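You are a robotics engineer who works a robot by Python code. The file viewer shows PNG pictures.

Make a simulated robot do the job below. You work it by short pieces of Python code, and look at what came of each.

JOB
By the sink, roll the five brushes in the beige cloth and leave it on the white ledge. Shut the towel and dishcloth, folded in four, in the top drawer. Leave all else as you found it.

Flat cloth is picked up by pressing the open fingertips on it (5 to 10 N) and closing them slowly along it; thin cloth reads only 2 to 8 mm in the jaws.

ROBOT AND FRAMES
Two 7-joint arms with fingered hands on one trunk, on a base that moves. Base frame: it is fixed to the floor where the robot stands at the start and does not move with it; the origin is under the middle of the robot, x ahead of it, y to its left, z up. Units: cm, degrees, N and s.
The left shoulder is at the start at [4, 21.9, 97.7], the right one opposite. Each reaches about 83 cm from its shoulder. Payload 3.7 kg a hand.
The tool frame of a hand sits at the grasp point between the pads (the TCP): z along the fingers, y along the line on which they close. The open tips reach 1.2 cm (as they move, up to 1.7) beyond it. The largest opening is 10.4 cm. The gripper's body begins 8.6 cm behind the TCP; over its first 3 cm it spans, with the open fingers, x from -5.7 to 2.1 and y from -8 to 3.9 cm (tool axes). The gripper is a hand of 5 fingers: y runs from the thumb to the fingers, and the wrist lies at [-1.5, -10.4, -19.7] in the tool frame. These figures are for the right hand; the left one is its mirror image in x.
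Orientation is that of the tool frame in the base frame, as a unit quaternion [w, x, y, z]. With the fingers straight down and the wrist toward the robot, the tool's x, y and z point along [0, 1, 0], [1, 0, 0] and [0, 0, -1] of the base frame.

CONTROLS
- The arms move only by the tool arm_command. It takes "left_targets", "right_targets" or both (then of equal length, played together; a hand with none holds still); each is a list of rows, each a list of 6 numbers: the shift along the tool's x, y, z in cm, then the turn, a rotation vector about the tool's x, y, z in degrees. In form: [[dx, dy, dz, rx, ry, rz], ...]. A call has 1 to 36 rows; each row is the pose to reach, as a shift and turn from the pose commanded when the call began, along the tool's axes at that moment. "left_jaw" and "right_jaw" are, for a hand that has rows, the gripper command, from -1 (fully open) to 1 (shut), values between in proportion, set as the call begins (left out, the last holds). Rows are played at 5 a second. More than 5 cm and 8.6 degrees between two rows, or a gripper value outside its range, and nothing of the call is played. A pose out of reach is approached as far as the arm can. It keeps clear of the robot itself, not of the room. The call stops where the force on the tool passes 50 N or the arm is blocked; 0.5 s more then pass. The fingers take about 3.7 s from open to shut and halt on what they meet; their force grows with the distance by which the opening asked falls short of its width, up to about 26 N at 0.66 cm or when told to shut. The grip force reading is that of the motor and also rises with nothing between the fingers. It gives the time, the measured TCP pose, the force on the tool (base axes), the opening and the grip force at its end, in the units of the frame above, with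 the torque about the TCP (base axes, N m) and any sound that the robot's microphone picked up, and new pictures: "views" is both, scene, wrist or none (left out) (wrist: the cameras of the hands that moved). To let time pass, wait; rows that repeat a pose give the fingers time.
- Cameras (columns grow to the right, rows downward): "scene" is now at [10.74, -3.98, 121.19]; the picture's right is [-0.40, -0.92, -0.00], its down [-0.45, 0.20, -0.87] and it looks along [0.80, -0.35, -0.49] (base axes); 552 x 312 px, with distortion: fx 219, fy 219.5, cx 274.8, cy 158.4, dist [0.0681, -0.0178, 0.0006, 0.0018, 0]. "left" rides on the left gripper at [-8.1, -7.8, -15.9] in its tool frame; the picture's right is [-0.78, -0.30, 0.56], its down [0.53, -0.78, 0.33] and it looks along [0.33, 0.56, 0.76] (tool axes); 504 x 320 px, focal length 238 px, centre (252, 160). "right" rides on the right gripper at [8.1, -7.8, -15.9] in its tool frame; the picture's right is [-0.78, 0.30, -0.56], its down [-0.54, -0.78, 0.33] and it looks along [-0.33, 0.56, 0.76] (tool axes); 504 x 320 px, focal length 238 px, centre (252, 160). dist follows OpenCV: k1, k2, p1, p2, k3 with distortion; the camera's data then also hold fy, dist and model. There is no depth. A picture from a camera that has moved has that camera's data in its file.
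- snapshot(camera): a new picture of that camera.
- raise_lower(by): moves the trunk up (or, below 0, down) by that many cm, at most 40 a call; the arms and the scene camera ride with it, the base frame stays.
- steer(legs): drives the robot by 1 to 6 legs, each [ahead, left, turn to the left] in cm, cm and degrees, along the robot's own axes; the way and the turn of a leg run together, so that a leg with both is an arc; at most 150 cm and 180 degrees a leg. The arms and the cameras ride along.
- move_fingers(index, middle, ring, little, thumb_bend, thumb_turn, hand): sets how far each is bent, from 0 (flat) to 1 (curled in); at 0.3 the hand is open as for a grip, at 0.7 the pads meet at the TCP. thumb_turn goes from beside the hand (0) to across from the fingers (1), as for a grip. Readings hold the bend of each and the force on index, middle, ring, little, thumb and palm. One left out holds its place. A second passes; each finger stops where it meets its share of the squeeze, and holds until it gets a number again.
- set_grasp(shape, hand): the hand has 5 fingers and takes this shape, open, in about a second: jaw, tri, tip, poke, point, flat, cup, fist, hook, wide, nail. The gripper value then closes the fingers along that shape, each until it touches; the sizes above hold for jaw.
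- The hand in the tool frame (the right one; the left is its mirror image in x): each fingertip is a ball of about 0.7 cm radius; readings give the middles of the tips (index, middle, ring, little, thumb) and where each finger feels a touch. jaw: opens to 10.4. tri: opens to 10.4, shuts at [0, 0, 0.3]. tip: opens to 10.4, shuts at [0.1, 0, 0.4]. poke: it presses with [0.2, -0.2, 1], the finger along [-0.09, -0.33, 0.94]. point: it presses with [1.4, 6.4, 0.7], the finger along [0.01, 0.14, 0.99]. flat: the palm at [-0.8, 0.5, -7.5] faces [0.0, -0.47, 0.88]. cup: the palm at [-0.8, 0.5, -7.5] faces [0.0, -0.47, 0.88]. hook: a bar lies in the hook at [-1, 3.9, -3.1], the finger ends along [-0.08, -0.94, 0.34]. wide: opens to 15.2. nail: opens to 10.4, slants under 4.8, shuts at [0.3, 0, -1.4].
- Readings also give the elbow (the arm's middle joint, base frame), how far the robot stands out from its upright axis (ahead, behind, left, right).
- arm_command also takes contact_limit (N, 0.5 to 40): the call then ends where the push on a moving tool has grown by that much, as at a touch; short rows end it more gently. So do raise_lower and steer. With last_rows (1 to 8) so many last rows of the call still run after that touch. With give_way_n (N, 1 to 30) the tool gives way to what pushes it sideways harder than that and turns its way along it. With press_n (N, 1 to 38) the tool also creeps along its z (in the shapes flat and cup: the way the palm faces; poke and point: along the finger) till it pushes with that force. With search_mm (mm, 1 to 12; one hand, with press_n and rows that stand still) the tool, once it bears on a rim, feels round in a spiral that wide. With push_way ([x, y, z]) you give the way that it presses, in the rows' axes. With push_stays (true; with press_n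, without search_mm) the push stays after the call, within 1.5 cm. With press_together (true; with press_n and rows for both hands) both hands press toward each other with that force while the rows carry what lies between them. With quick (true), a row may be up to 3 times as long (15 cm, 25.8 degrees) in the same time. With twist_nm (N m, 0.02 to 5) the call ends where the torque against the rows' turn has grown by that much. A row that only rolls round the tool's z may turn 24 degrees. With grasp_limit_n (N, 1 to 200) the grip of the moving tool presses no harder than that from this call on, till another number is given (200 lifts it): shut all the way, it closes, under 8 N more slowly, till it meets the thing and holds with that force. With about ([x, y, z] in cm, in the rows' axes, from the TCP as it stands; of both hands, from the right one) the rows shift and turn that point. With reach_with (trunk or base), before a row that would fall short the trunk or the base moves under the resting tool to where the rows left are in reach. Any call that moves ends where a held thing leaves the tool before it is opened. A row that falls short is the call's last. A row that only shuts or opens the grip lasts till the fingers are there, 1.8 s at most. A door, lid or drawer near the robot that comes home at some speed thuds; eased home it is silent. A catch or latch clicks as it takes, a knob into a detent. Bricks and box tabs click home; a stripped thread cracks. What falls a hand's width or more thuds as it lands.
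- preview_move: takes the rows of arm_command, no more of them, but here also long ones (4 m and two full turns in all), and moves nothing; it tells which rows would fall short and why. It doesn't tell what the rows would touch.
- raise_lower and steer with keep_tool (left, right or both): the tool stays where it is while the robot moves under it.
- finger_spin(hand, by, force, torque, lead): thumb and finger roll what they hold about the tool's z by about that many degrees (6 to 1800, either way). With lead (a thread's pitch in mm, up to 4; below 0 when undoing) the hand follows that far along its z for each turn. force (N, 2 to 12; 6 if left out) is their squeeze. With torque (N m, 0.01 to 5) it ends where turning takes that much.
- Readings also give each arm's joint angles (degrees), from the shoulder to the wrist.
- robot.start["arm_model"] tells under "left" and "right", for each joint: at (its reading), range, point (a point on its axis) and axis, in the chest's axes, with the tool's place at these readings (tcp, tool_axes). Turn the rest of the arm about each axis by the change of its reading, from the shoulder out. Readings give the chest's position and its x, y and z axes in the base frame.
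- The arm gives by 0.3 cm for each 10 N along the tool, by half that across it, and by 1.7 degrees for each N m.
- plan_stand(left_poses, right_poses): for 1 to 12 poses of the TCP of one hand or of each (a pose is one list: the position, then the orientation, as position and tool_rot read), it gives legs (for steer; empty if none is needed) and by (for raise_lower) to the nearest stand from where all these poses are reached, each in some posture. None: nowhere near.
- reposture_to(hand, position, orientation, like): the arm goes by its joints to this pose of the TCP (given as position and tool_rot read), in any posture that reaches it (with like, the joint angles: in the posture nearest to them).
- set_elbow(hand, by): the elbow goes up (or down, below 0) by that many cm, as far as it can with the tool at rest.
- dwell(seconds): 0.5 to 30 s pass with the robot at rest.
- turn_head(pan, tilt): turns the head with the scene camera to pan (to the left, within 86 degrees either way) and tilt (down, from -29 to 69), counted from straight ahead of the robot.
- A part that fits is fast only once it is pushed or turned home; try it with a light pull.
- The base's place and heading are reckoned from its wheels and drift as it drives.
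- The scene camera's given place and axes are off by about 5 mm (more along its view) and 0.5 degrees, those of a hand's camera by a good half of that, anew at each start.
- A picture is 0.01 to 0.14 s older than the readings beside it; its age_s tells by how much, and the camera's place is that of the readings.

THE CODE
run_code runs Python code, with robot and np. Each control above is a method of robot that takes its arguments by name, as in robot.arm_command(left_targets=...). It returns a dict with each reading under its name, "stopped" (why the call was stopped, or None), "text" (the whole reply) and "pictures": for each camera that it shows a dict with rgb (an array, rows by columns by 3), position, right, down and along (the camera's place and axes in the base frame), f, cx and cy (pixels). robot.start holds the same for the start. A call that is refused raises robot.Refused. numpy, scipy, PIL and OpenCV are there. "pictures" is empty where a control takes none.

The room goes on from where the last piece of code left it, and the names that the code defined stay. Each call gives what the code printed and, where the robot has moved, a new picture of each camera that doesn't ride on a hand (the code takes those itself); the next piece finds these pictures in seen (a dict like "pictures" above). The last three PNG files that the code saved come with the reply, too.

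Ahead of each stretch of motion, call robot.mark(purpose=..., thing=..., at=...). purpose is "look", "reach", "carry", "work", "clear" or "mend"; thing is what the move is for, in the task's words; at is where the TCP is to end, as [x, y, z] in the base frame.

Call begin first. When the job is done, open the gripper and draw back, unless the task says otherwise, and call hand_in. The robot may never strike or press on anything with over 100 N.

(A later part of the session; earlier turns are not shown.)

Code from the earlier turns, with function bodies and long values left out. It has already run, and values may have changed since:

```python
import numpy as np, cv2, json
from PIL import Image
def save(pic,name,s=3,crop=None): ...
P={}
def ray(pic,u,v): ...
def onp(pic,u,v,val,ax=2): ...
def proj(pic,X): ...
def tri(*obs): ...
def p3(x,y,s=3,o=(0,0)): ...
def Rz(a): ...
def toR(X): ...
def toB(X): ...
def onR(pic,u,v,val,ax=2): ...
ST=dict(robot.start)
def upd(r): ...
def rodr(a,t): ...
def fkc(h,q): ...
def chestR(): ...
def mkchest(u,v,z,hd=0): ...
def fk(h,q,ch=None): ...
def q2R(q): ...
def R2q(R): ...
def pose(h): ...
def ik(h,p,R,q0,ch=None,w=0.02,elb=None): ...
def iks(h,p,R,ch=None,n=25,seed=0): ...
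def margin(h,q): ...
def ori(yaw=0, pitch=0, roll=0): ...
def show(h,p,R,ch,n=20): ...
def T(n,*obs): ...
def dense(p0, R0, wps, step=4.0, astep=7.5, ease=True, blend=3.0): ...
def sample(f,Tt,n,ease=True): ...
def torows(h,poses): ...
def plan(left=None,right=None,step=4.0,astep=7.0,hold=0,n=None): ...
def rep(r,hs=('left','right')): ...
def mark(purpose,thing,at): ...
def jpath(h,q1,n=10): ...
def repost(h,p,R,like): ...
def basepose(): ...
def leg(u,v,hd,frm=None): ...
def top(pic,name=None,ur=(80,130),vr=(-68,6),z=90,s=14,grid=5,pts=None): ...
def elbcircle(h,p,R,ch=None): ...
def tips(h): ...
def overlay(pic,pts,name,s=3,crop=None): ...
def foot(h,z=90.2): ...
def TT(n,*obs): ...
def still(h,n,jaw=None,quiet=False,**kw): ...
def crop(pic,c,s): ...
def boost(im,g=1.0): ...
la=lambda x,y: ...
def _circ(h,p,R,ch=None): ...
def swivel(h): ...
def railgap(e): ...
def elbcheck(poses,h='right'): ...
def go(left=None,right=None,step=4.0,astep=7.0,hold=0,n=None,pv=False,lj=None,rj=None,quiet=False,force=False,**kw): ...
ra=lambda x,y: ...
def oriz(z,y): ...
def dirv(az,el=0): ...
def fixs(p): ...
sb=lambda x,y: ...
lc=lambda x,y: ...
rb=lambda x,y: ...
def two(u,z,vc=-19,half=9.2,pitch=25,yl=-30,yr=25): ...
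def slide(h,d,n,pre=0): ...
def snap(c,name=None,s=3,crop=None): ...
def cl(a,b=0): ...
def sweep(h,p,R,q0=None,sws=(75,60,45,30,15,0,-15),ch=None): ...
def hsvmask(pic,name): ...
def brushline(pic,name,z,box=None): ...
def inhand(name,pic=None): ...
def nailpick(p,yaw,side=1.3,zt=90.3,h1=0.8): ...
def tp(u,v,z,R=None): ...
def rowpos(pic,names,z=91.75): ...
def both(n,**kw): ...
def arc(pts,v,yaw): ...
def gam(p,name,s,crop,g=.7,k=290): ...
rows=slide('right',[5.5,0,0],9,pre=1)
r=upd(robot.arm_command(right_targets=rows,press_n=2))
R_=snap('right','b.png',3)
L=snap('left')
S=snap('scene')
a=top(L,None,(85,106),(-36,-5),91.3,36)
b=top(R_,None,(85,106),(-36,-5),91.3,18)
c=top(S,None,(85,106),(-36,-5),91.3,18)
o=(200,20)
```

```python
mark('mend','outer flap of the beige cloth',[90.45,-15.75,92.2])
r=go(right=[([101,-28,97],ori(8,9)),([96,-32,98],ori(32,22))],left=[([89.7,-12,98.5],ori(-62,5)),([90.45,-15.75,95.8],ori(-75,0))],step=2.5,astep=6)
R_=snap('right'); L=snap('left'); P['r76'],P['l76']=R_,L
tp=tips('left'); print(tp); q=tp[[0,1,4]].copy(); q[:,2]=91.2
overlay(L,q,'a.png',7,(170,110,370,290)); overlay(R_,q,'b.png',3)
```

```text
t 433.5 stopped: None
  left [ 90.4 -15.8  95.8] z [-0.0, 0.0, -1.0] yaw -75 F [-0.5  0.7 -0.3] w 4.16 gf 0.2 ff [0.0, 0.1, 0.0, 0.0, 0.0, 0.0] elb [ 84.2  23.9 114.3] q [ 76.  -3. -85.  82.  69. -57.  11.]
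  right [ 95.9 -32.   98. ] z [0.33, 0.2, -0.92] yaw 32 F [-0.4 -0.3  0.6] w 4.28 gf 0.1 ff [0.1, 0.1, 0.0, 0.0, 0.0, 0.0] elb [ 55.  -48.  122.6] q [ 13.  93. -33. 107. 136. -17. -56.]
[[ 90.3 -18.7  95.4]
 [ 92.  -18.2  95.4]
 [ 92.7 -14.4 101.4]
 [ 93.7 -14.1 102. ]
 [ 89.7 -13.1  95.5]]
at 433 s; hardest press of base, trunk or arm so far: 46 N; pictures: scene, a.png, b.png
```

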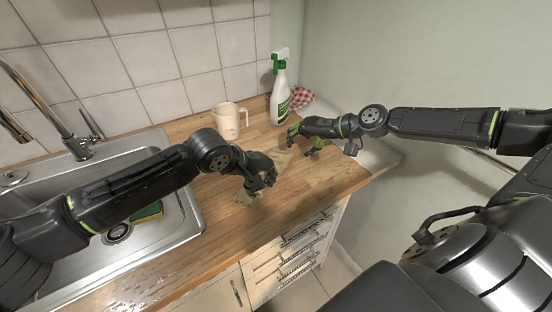

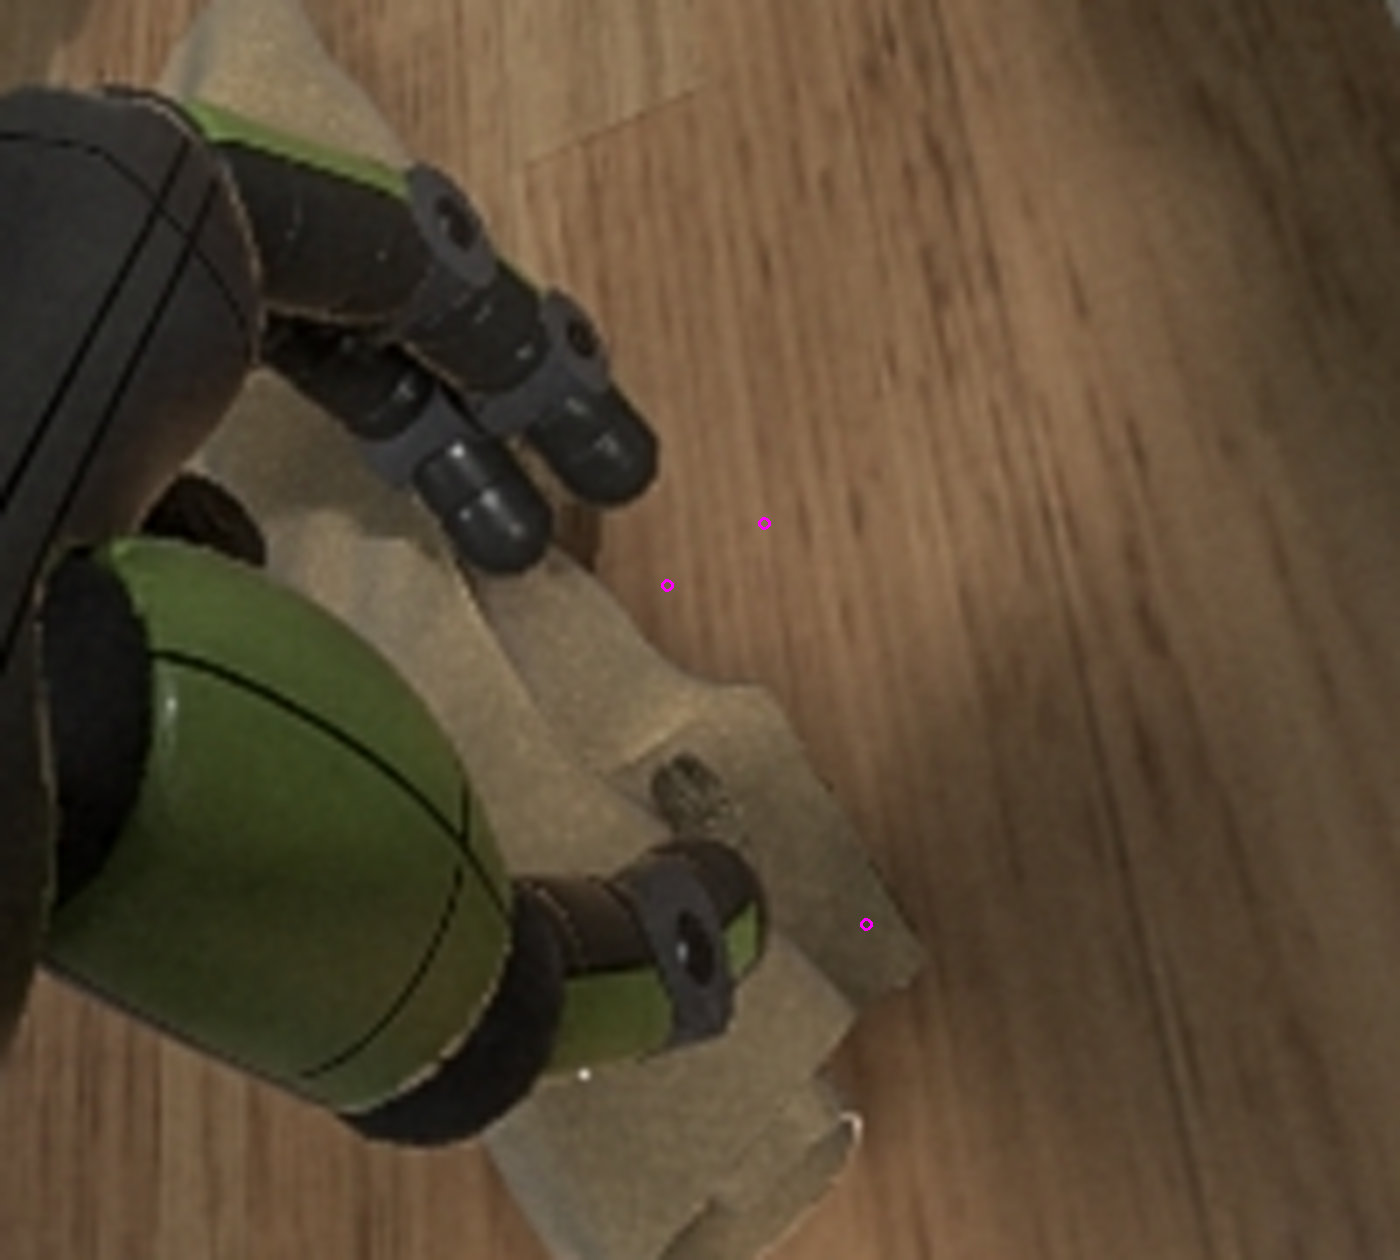

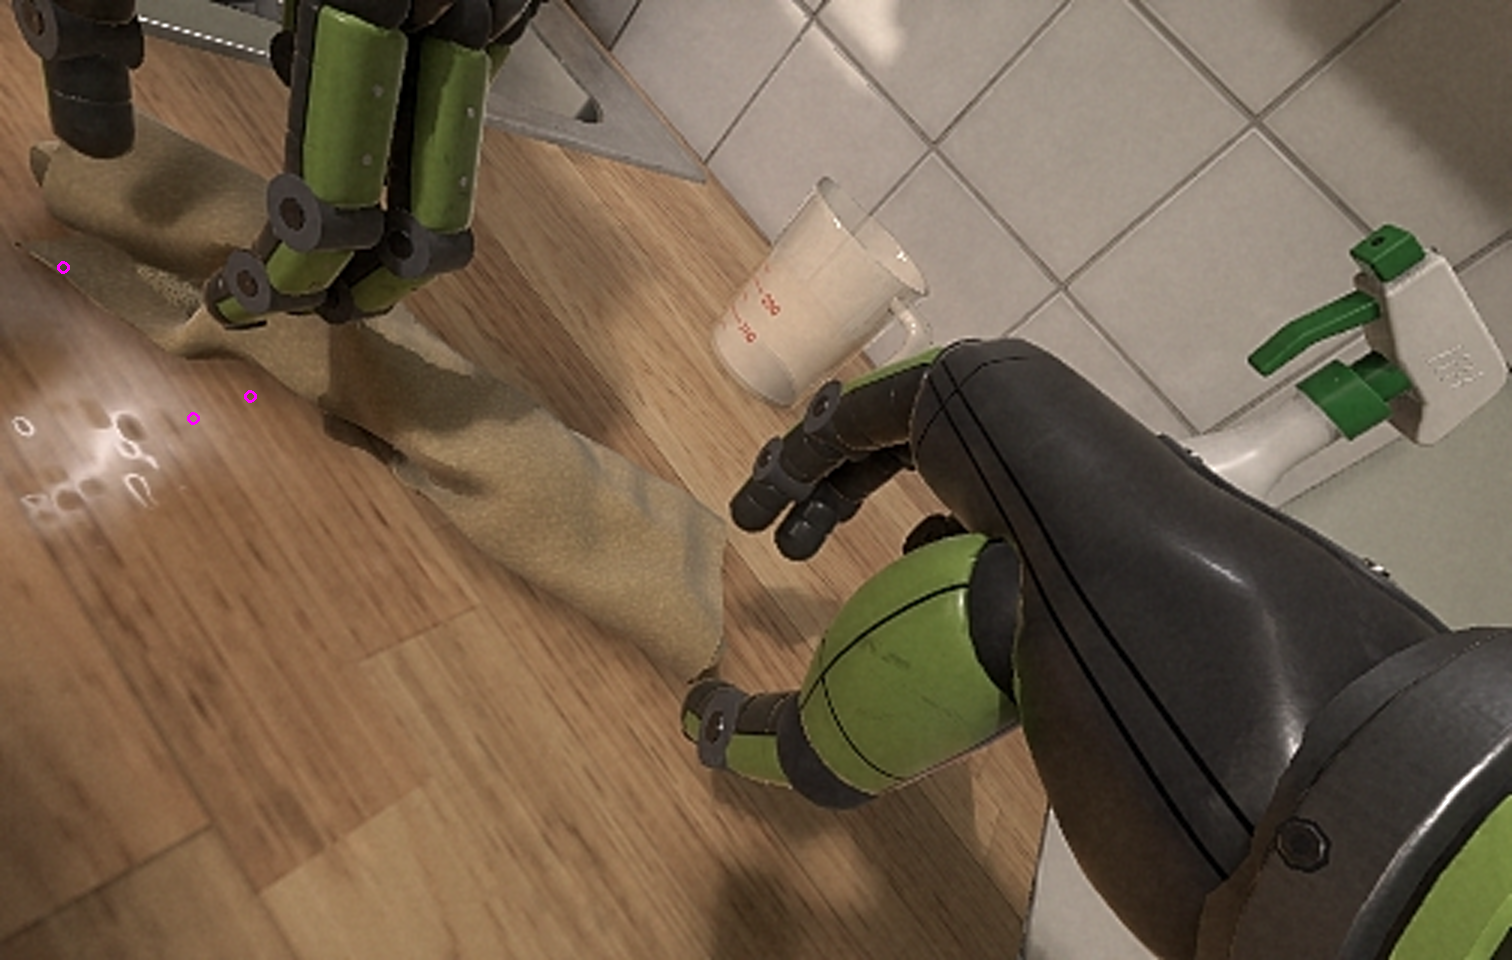

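```python
r=go(left=[([90.8,-15.7,92.3],ori(-75,0))],step=1.5,contact_limit=3)
r=still('left',3,press_n=3.5)
R1=snap('right')
r=still('left',8,jaw=1,press_n=3.5,grasp_limit_n=10)
print(tips('left'))
R_=snap('right'); L=snap('left')
gam(R1,'a.png',6,(0,20,200,180),.8,280); gam(R_,'b.png',6,(0,20,200,180),.8,280); gam(L,'c.png',6,(170,110,370,290),.8,280)
```

```text
t 435.4 stopped: None
  left [ 90.8 -15.6  92.2] z [0.0, -0.0, -1.0] yaw -75 F [-0.7  0.8 -0.2] w 4.16 gf 0.0 ff [0.0, 0.0, 0.0, 0.0, 0.1, 0.1] elb [ 83.7  23.9 112.6] q [ 73.  -3. -88.  80.  67. -53.   9.]
t 436.3 stopped: None
  left [ 90.8 -15.7  92. ] z [0.0, -0.0, -1.0] yaw -75 F [-1.   0.8  4. ] w 4.2 gf 0.1 ff [0.4, 0.0, 0.1, 0.0, 0.3, 0.0] elb [ 83.7  23.8 112.5] q [ 73.  -3. -88.  80.  67. -53.   9.]
t 440.2 stopped: None
  left [ 90.8 -15.7  92. ] z [0.0, 0.0, -1.0] yaw -75 F [-0.1  0.9  2.1] w 0.0 gf 10.0 ff [0.0, 0.1, 0.1, 0.1, 0.0, 0.0] elb [ 83.6  23.9 112.5] q [ 73.  -3. -88.  80.  67. -53.   9.]
[[ 89.9 -15.9  91.7]
 [ 91.6 -15.2  91.6]
 [ 93.1 -14.5  98.5]
 [ 94.3 -14.2  98.9]
 [ 90.8 -15.2  91.7]]
at 440 s; hardest press of base, trunk or arm so far: 46 N; pictures: scene, a.png, b.png, c.png
```

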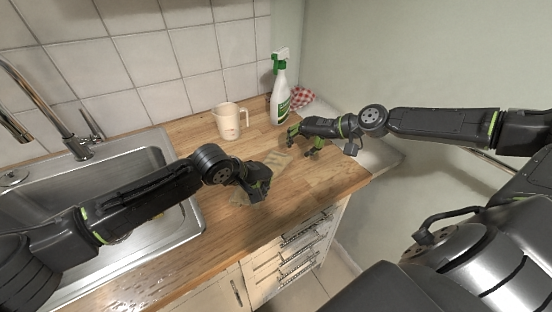

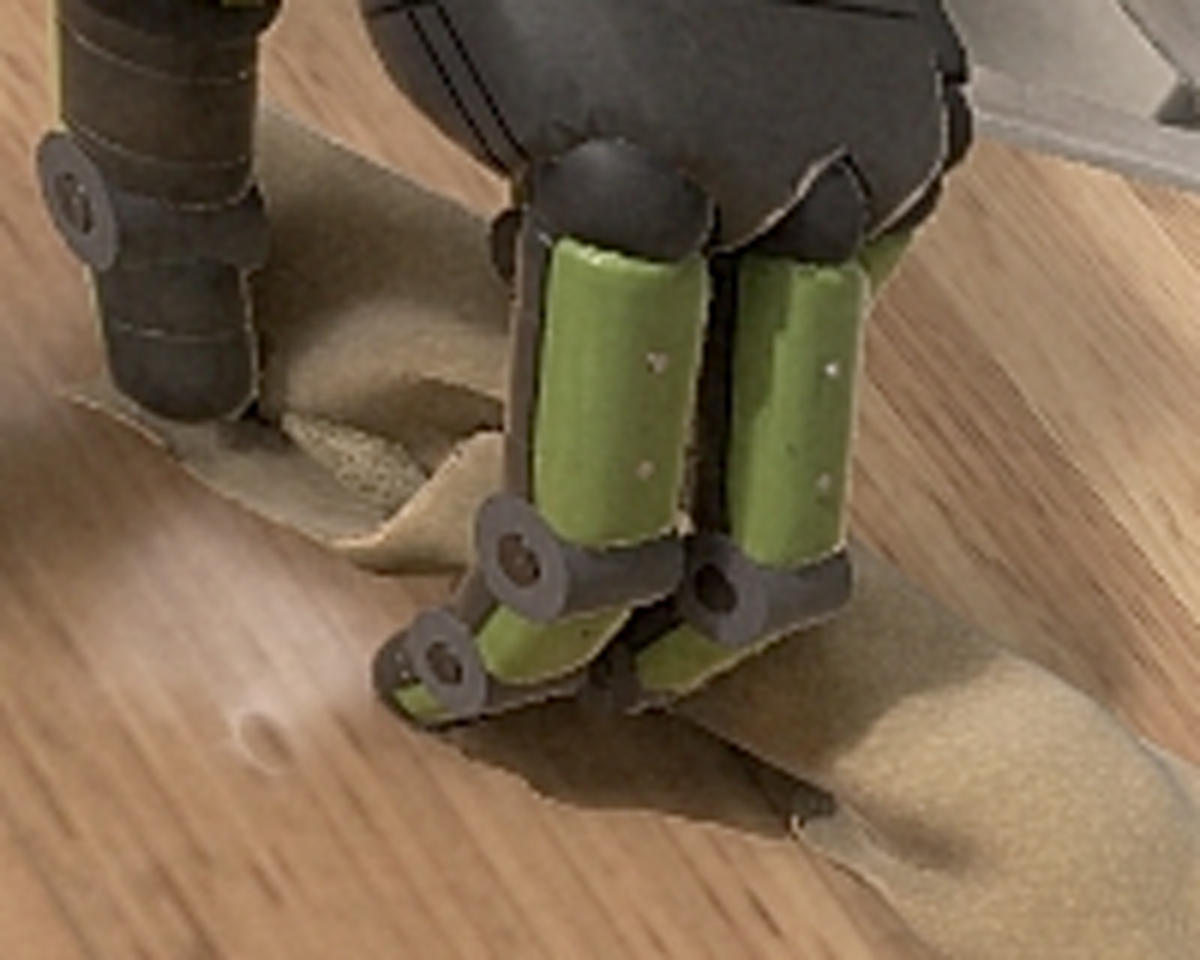

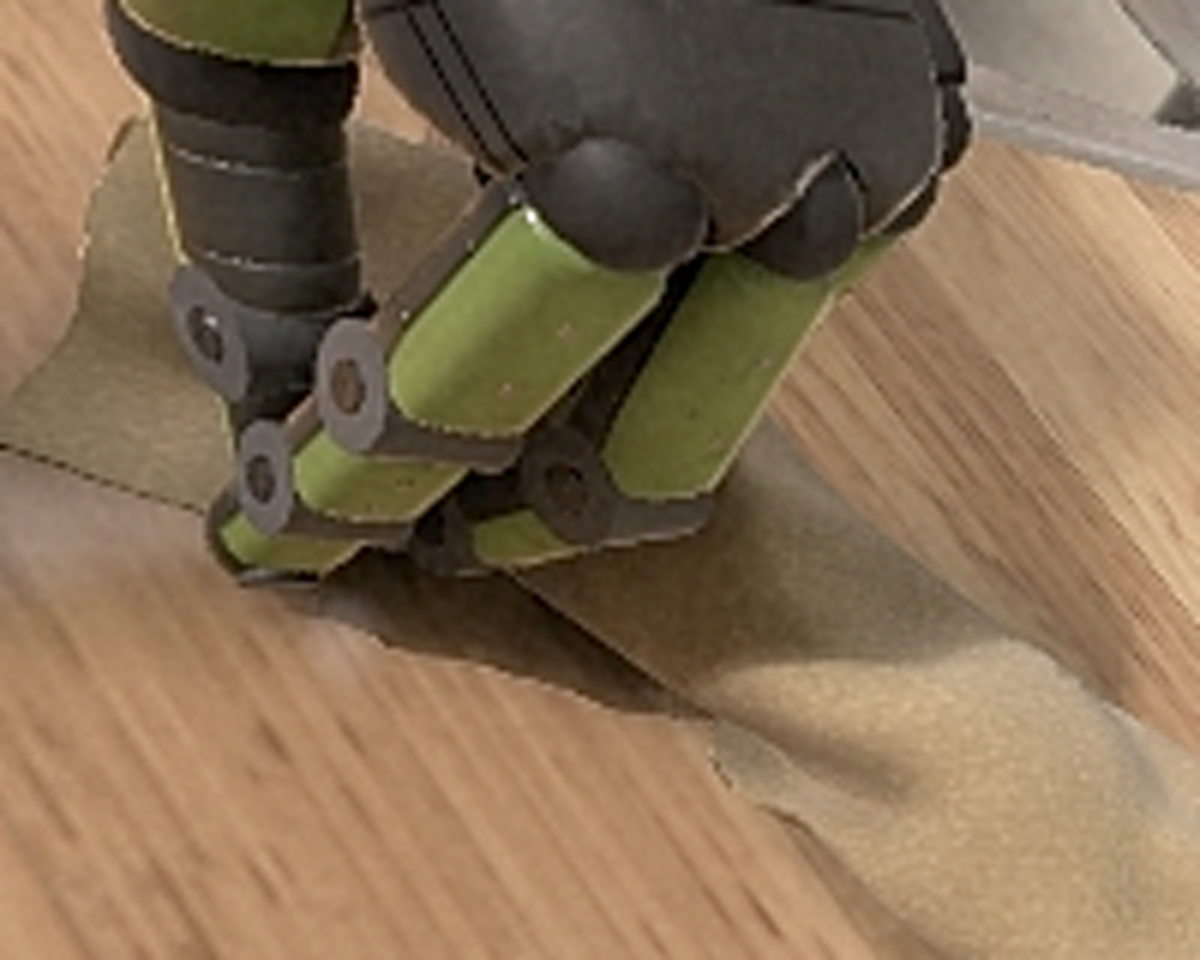

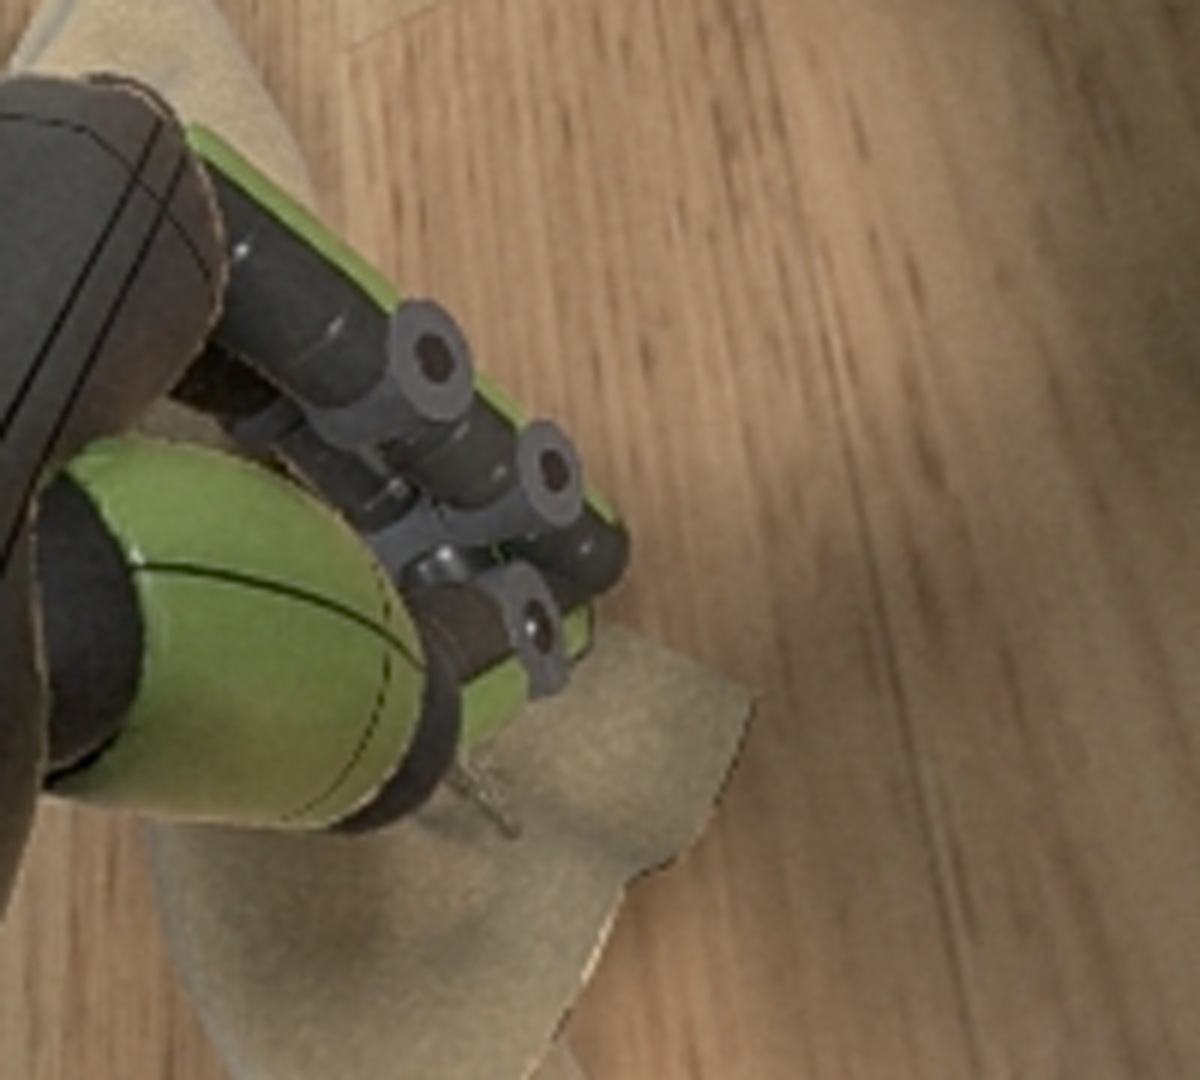

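```python
r=go(left=[([91.2,-15.6,96],ori(-75,0))],step=1.0)
R_=snap('right'); L=snap('left'); P['r77'],P['l77']=R_,L
gam(R_,'a.png',5,(0,0,280,250),.8,280); gam(L,'b.png',5,(150,80,420,320),.8,280)
```

```text
t 441.9 stopped: None
  left [ 91.2 -15.7  95.9] z [0.0, 0.0, -1.0] yaw -75 F [-1.   0.6 -0.6] w 0.0 gf 2.7 ff [0.0, 0.1, 0.0, 0.0, 0.0, 0.0] elb [ 84.3  23.9 114.4] q [ 76.  -3. -85.  81.  70. -57.   9.]
at 442 s; hardest press of base, trunk or arm so far: 46 N; pictures: scene, a.png, b.png
```

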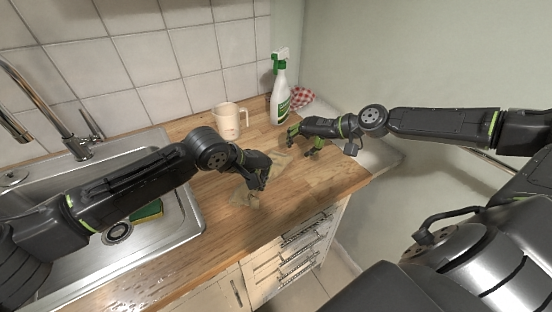

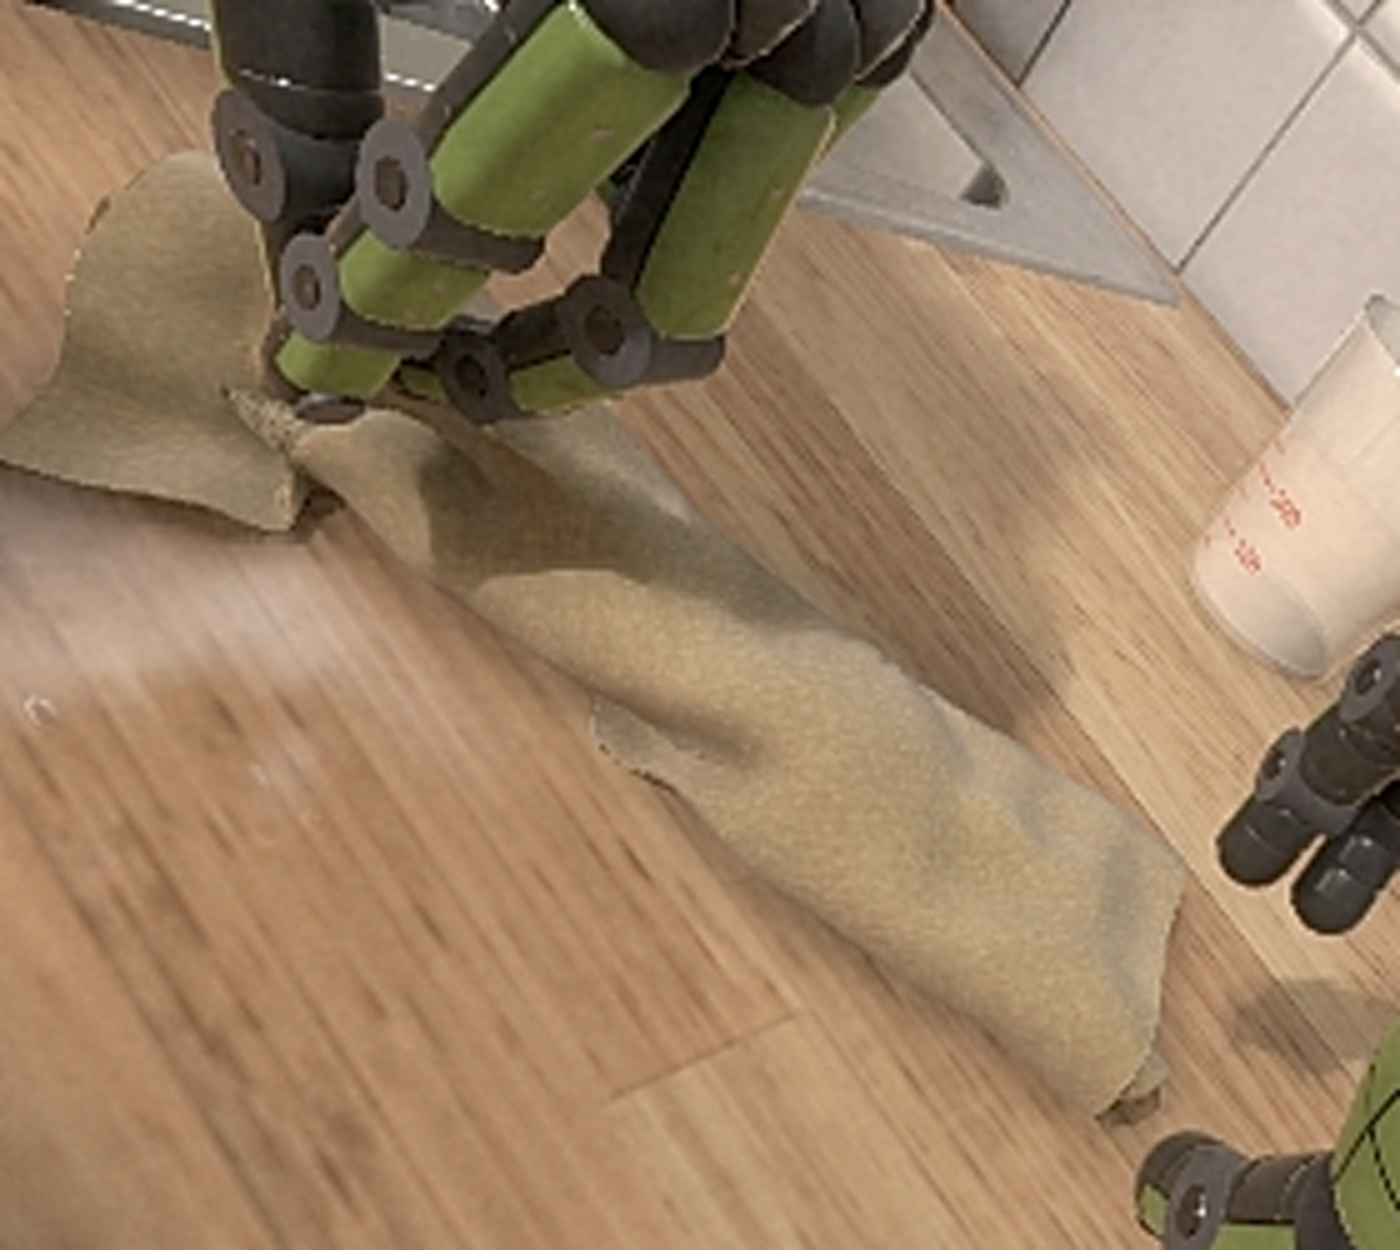

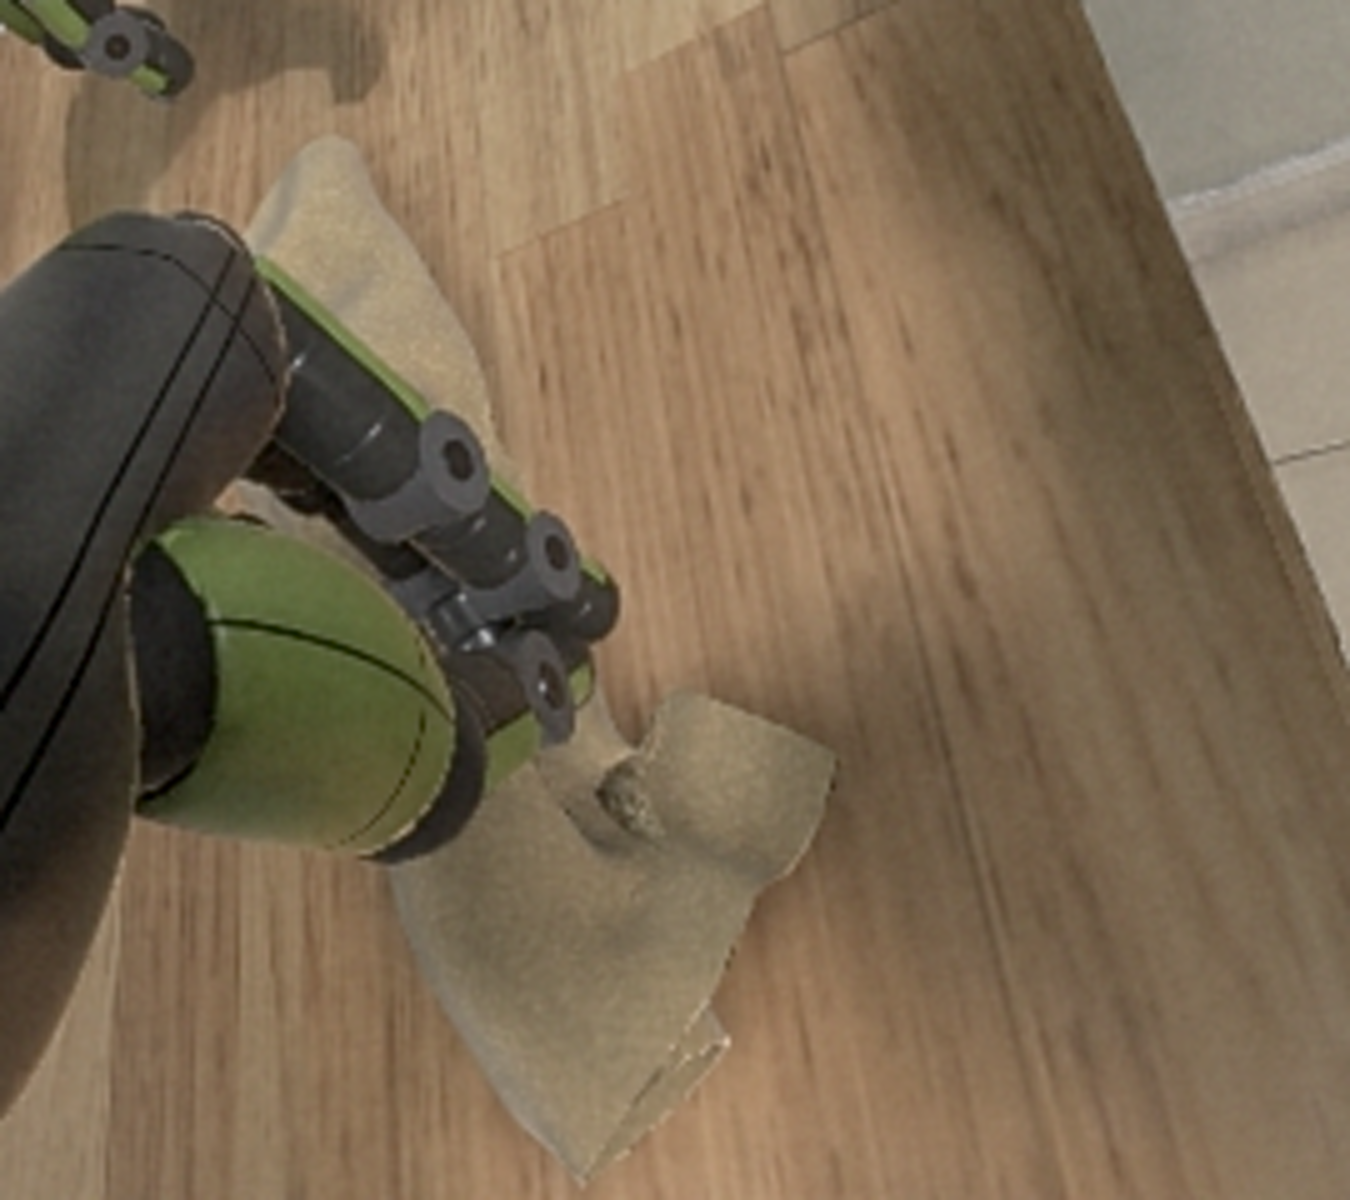

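```python
S=snap('scene'); P['s77']=S
o=(150,80)
TT('fold',(R_,*p3(288,530,5)),(L,*p3(688,690,5,o)))
TT('btip',(R_,*p3(225,392,5)),(L,*p3(660,838,5,o)))
TT('edge',(R_,*p3(57,378,5)),(L,*p3(760,885,5,o)))
for n,xy in (('corner',(835,757)),('c2',(790,868)),('innerfold',(728,1043)),('farend',(582,1185))): print(n,[onR(L,*p3(*xy,5,o),z) for z in (91.1,92,93)])
a=top(L,None,(83,100),(-24,-4),91.3,36); b=top(R_,None,(83,100),(-24,-4),91.3,36);c=top(S,None,(83,100),(-24,-4),91.3,36)
Image.fromarray(np.vstack([np.hstack([a,b]),np.hstack([c,c*0])])).save('a.png')
```

```text
fold [ 90.9 -15.2  91.3] [0.3, 0.3]
btip [ 91.2 -12.5  92.1] [0.04, 0.04]
edge [ 89.7 -11.7  91.4] [0.15, 0.15]
corner [array([ 88.2, -13.5,  91.1]), array([ 87.9, -13.4,  92. ]), array([ 87.5, -13.2,  93. ])]
c2 [array([ 89.3, -11.9,  91.1]), array([ 89. , -11.8,  92. ]), array([ 88.6, -11.7,  93. ])]
innerfold [array([91. , -9.3, 91.1]), array([90.6, -9.4, 92. ]), array([90.1, -9.4, 93. ])]
farend [array([94.1, -7.4, 91.1]), array([93.5, -7.5, 92. ]), array([92.9, -7.6, 93. ])]
at 442 s; hardest press of base, trunk or arm so far: 46 N; pictures: a.png
```

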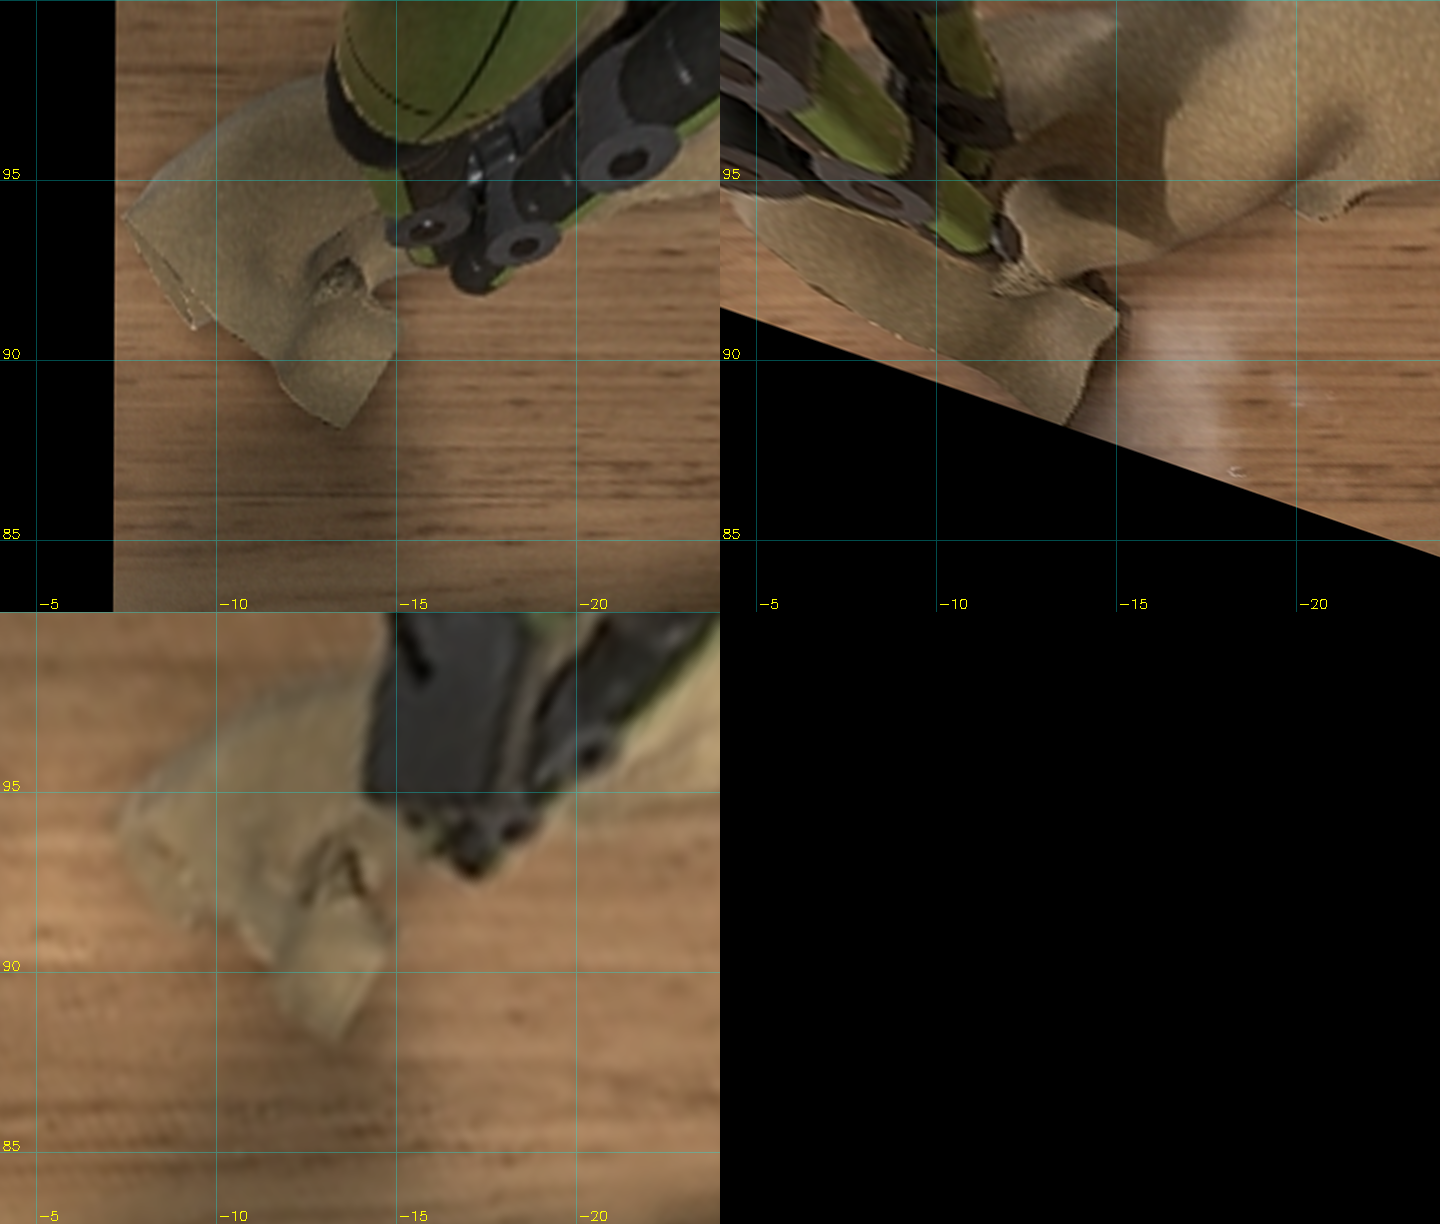

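```python
r=go(left=[([89.6,-13.4,95],ori(-68,0))],lj=0.3,n=6,quiet=True)
r=go(left=[([89.6,-13.4,92.15],ori(-68,0))],step=1.2,contact_limit=3,quiet=True)
r=still('left',3,press_n=5)
L1=snap('left')
r=still('left',8,jaw=1,press_n=5,grasp_limit_n=10)
L2=snap('left')
r=go(left=[([89.9,-13.3,94.8],ori(-68,0))],step=1.0)
R_=snap('right'); L=snap('left')
f=lambda p:cv2.resize(np.clip((p['rgb']/255.)**.8*280,0,255).astype('u1')[140:300,190:350],None,fx=5,fy=5,interpolation=cv2.INTER_CUBIC)
Image.fromarray(np.hstack([f(L1),f(L2)])).save('c.png')
gam(R_,'a.png',5,(0,0,280,250),.8,280); gam(L,'b.png',5,(150,80,420,320),.8,280)
```

```text
t 446.2 stopped: None
  left [ 89.6 -13.5  92. ] z [0.0, -0.01, -1.0] yaw -68 F [-0.9  0.1  4.5] w 3.76 gf 0.0 ff [4.8, 0.0, 0.1, 0.0, 0.0, 0.0] elb [ 83.7  26.3 111.9] q [ 72.   1. -88.  89.  57. -56.  24.]
t 450.1 stopped: None
  left [ 89.6 -13.5  92.2] z [0.0, -0.01, -1.0] yaw -68 F [-0.8  0.5  6.1] w 0.0 gf 10.2 ff [0.0, 1.6, 0.1, 0.0, 0.0, 0.0] elb [ 83.7  26.4 111.9] q [ 72.   1. -88.  89.  57. -56.  24.]
t 451.5 stopped: None
  left [ 89.9 -13.3  94.5] z [0.0, -0.0, -1.0] yaw -68 F [-0.9  0.4 -0.7] w 0.0 gf 10.3 ff [0.0, 0.0, 0.0, 0.0, 0.0, 0.1] elb [ 84.1  26.5 113.1] q [ 74.   2. -86.  90.  60. -58.  23.]
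at 452 s; hardest press of base, trunk or arm so far: 46 N; pictures: scene, c.png, a.png, b.png
```

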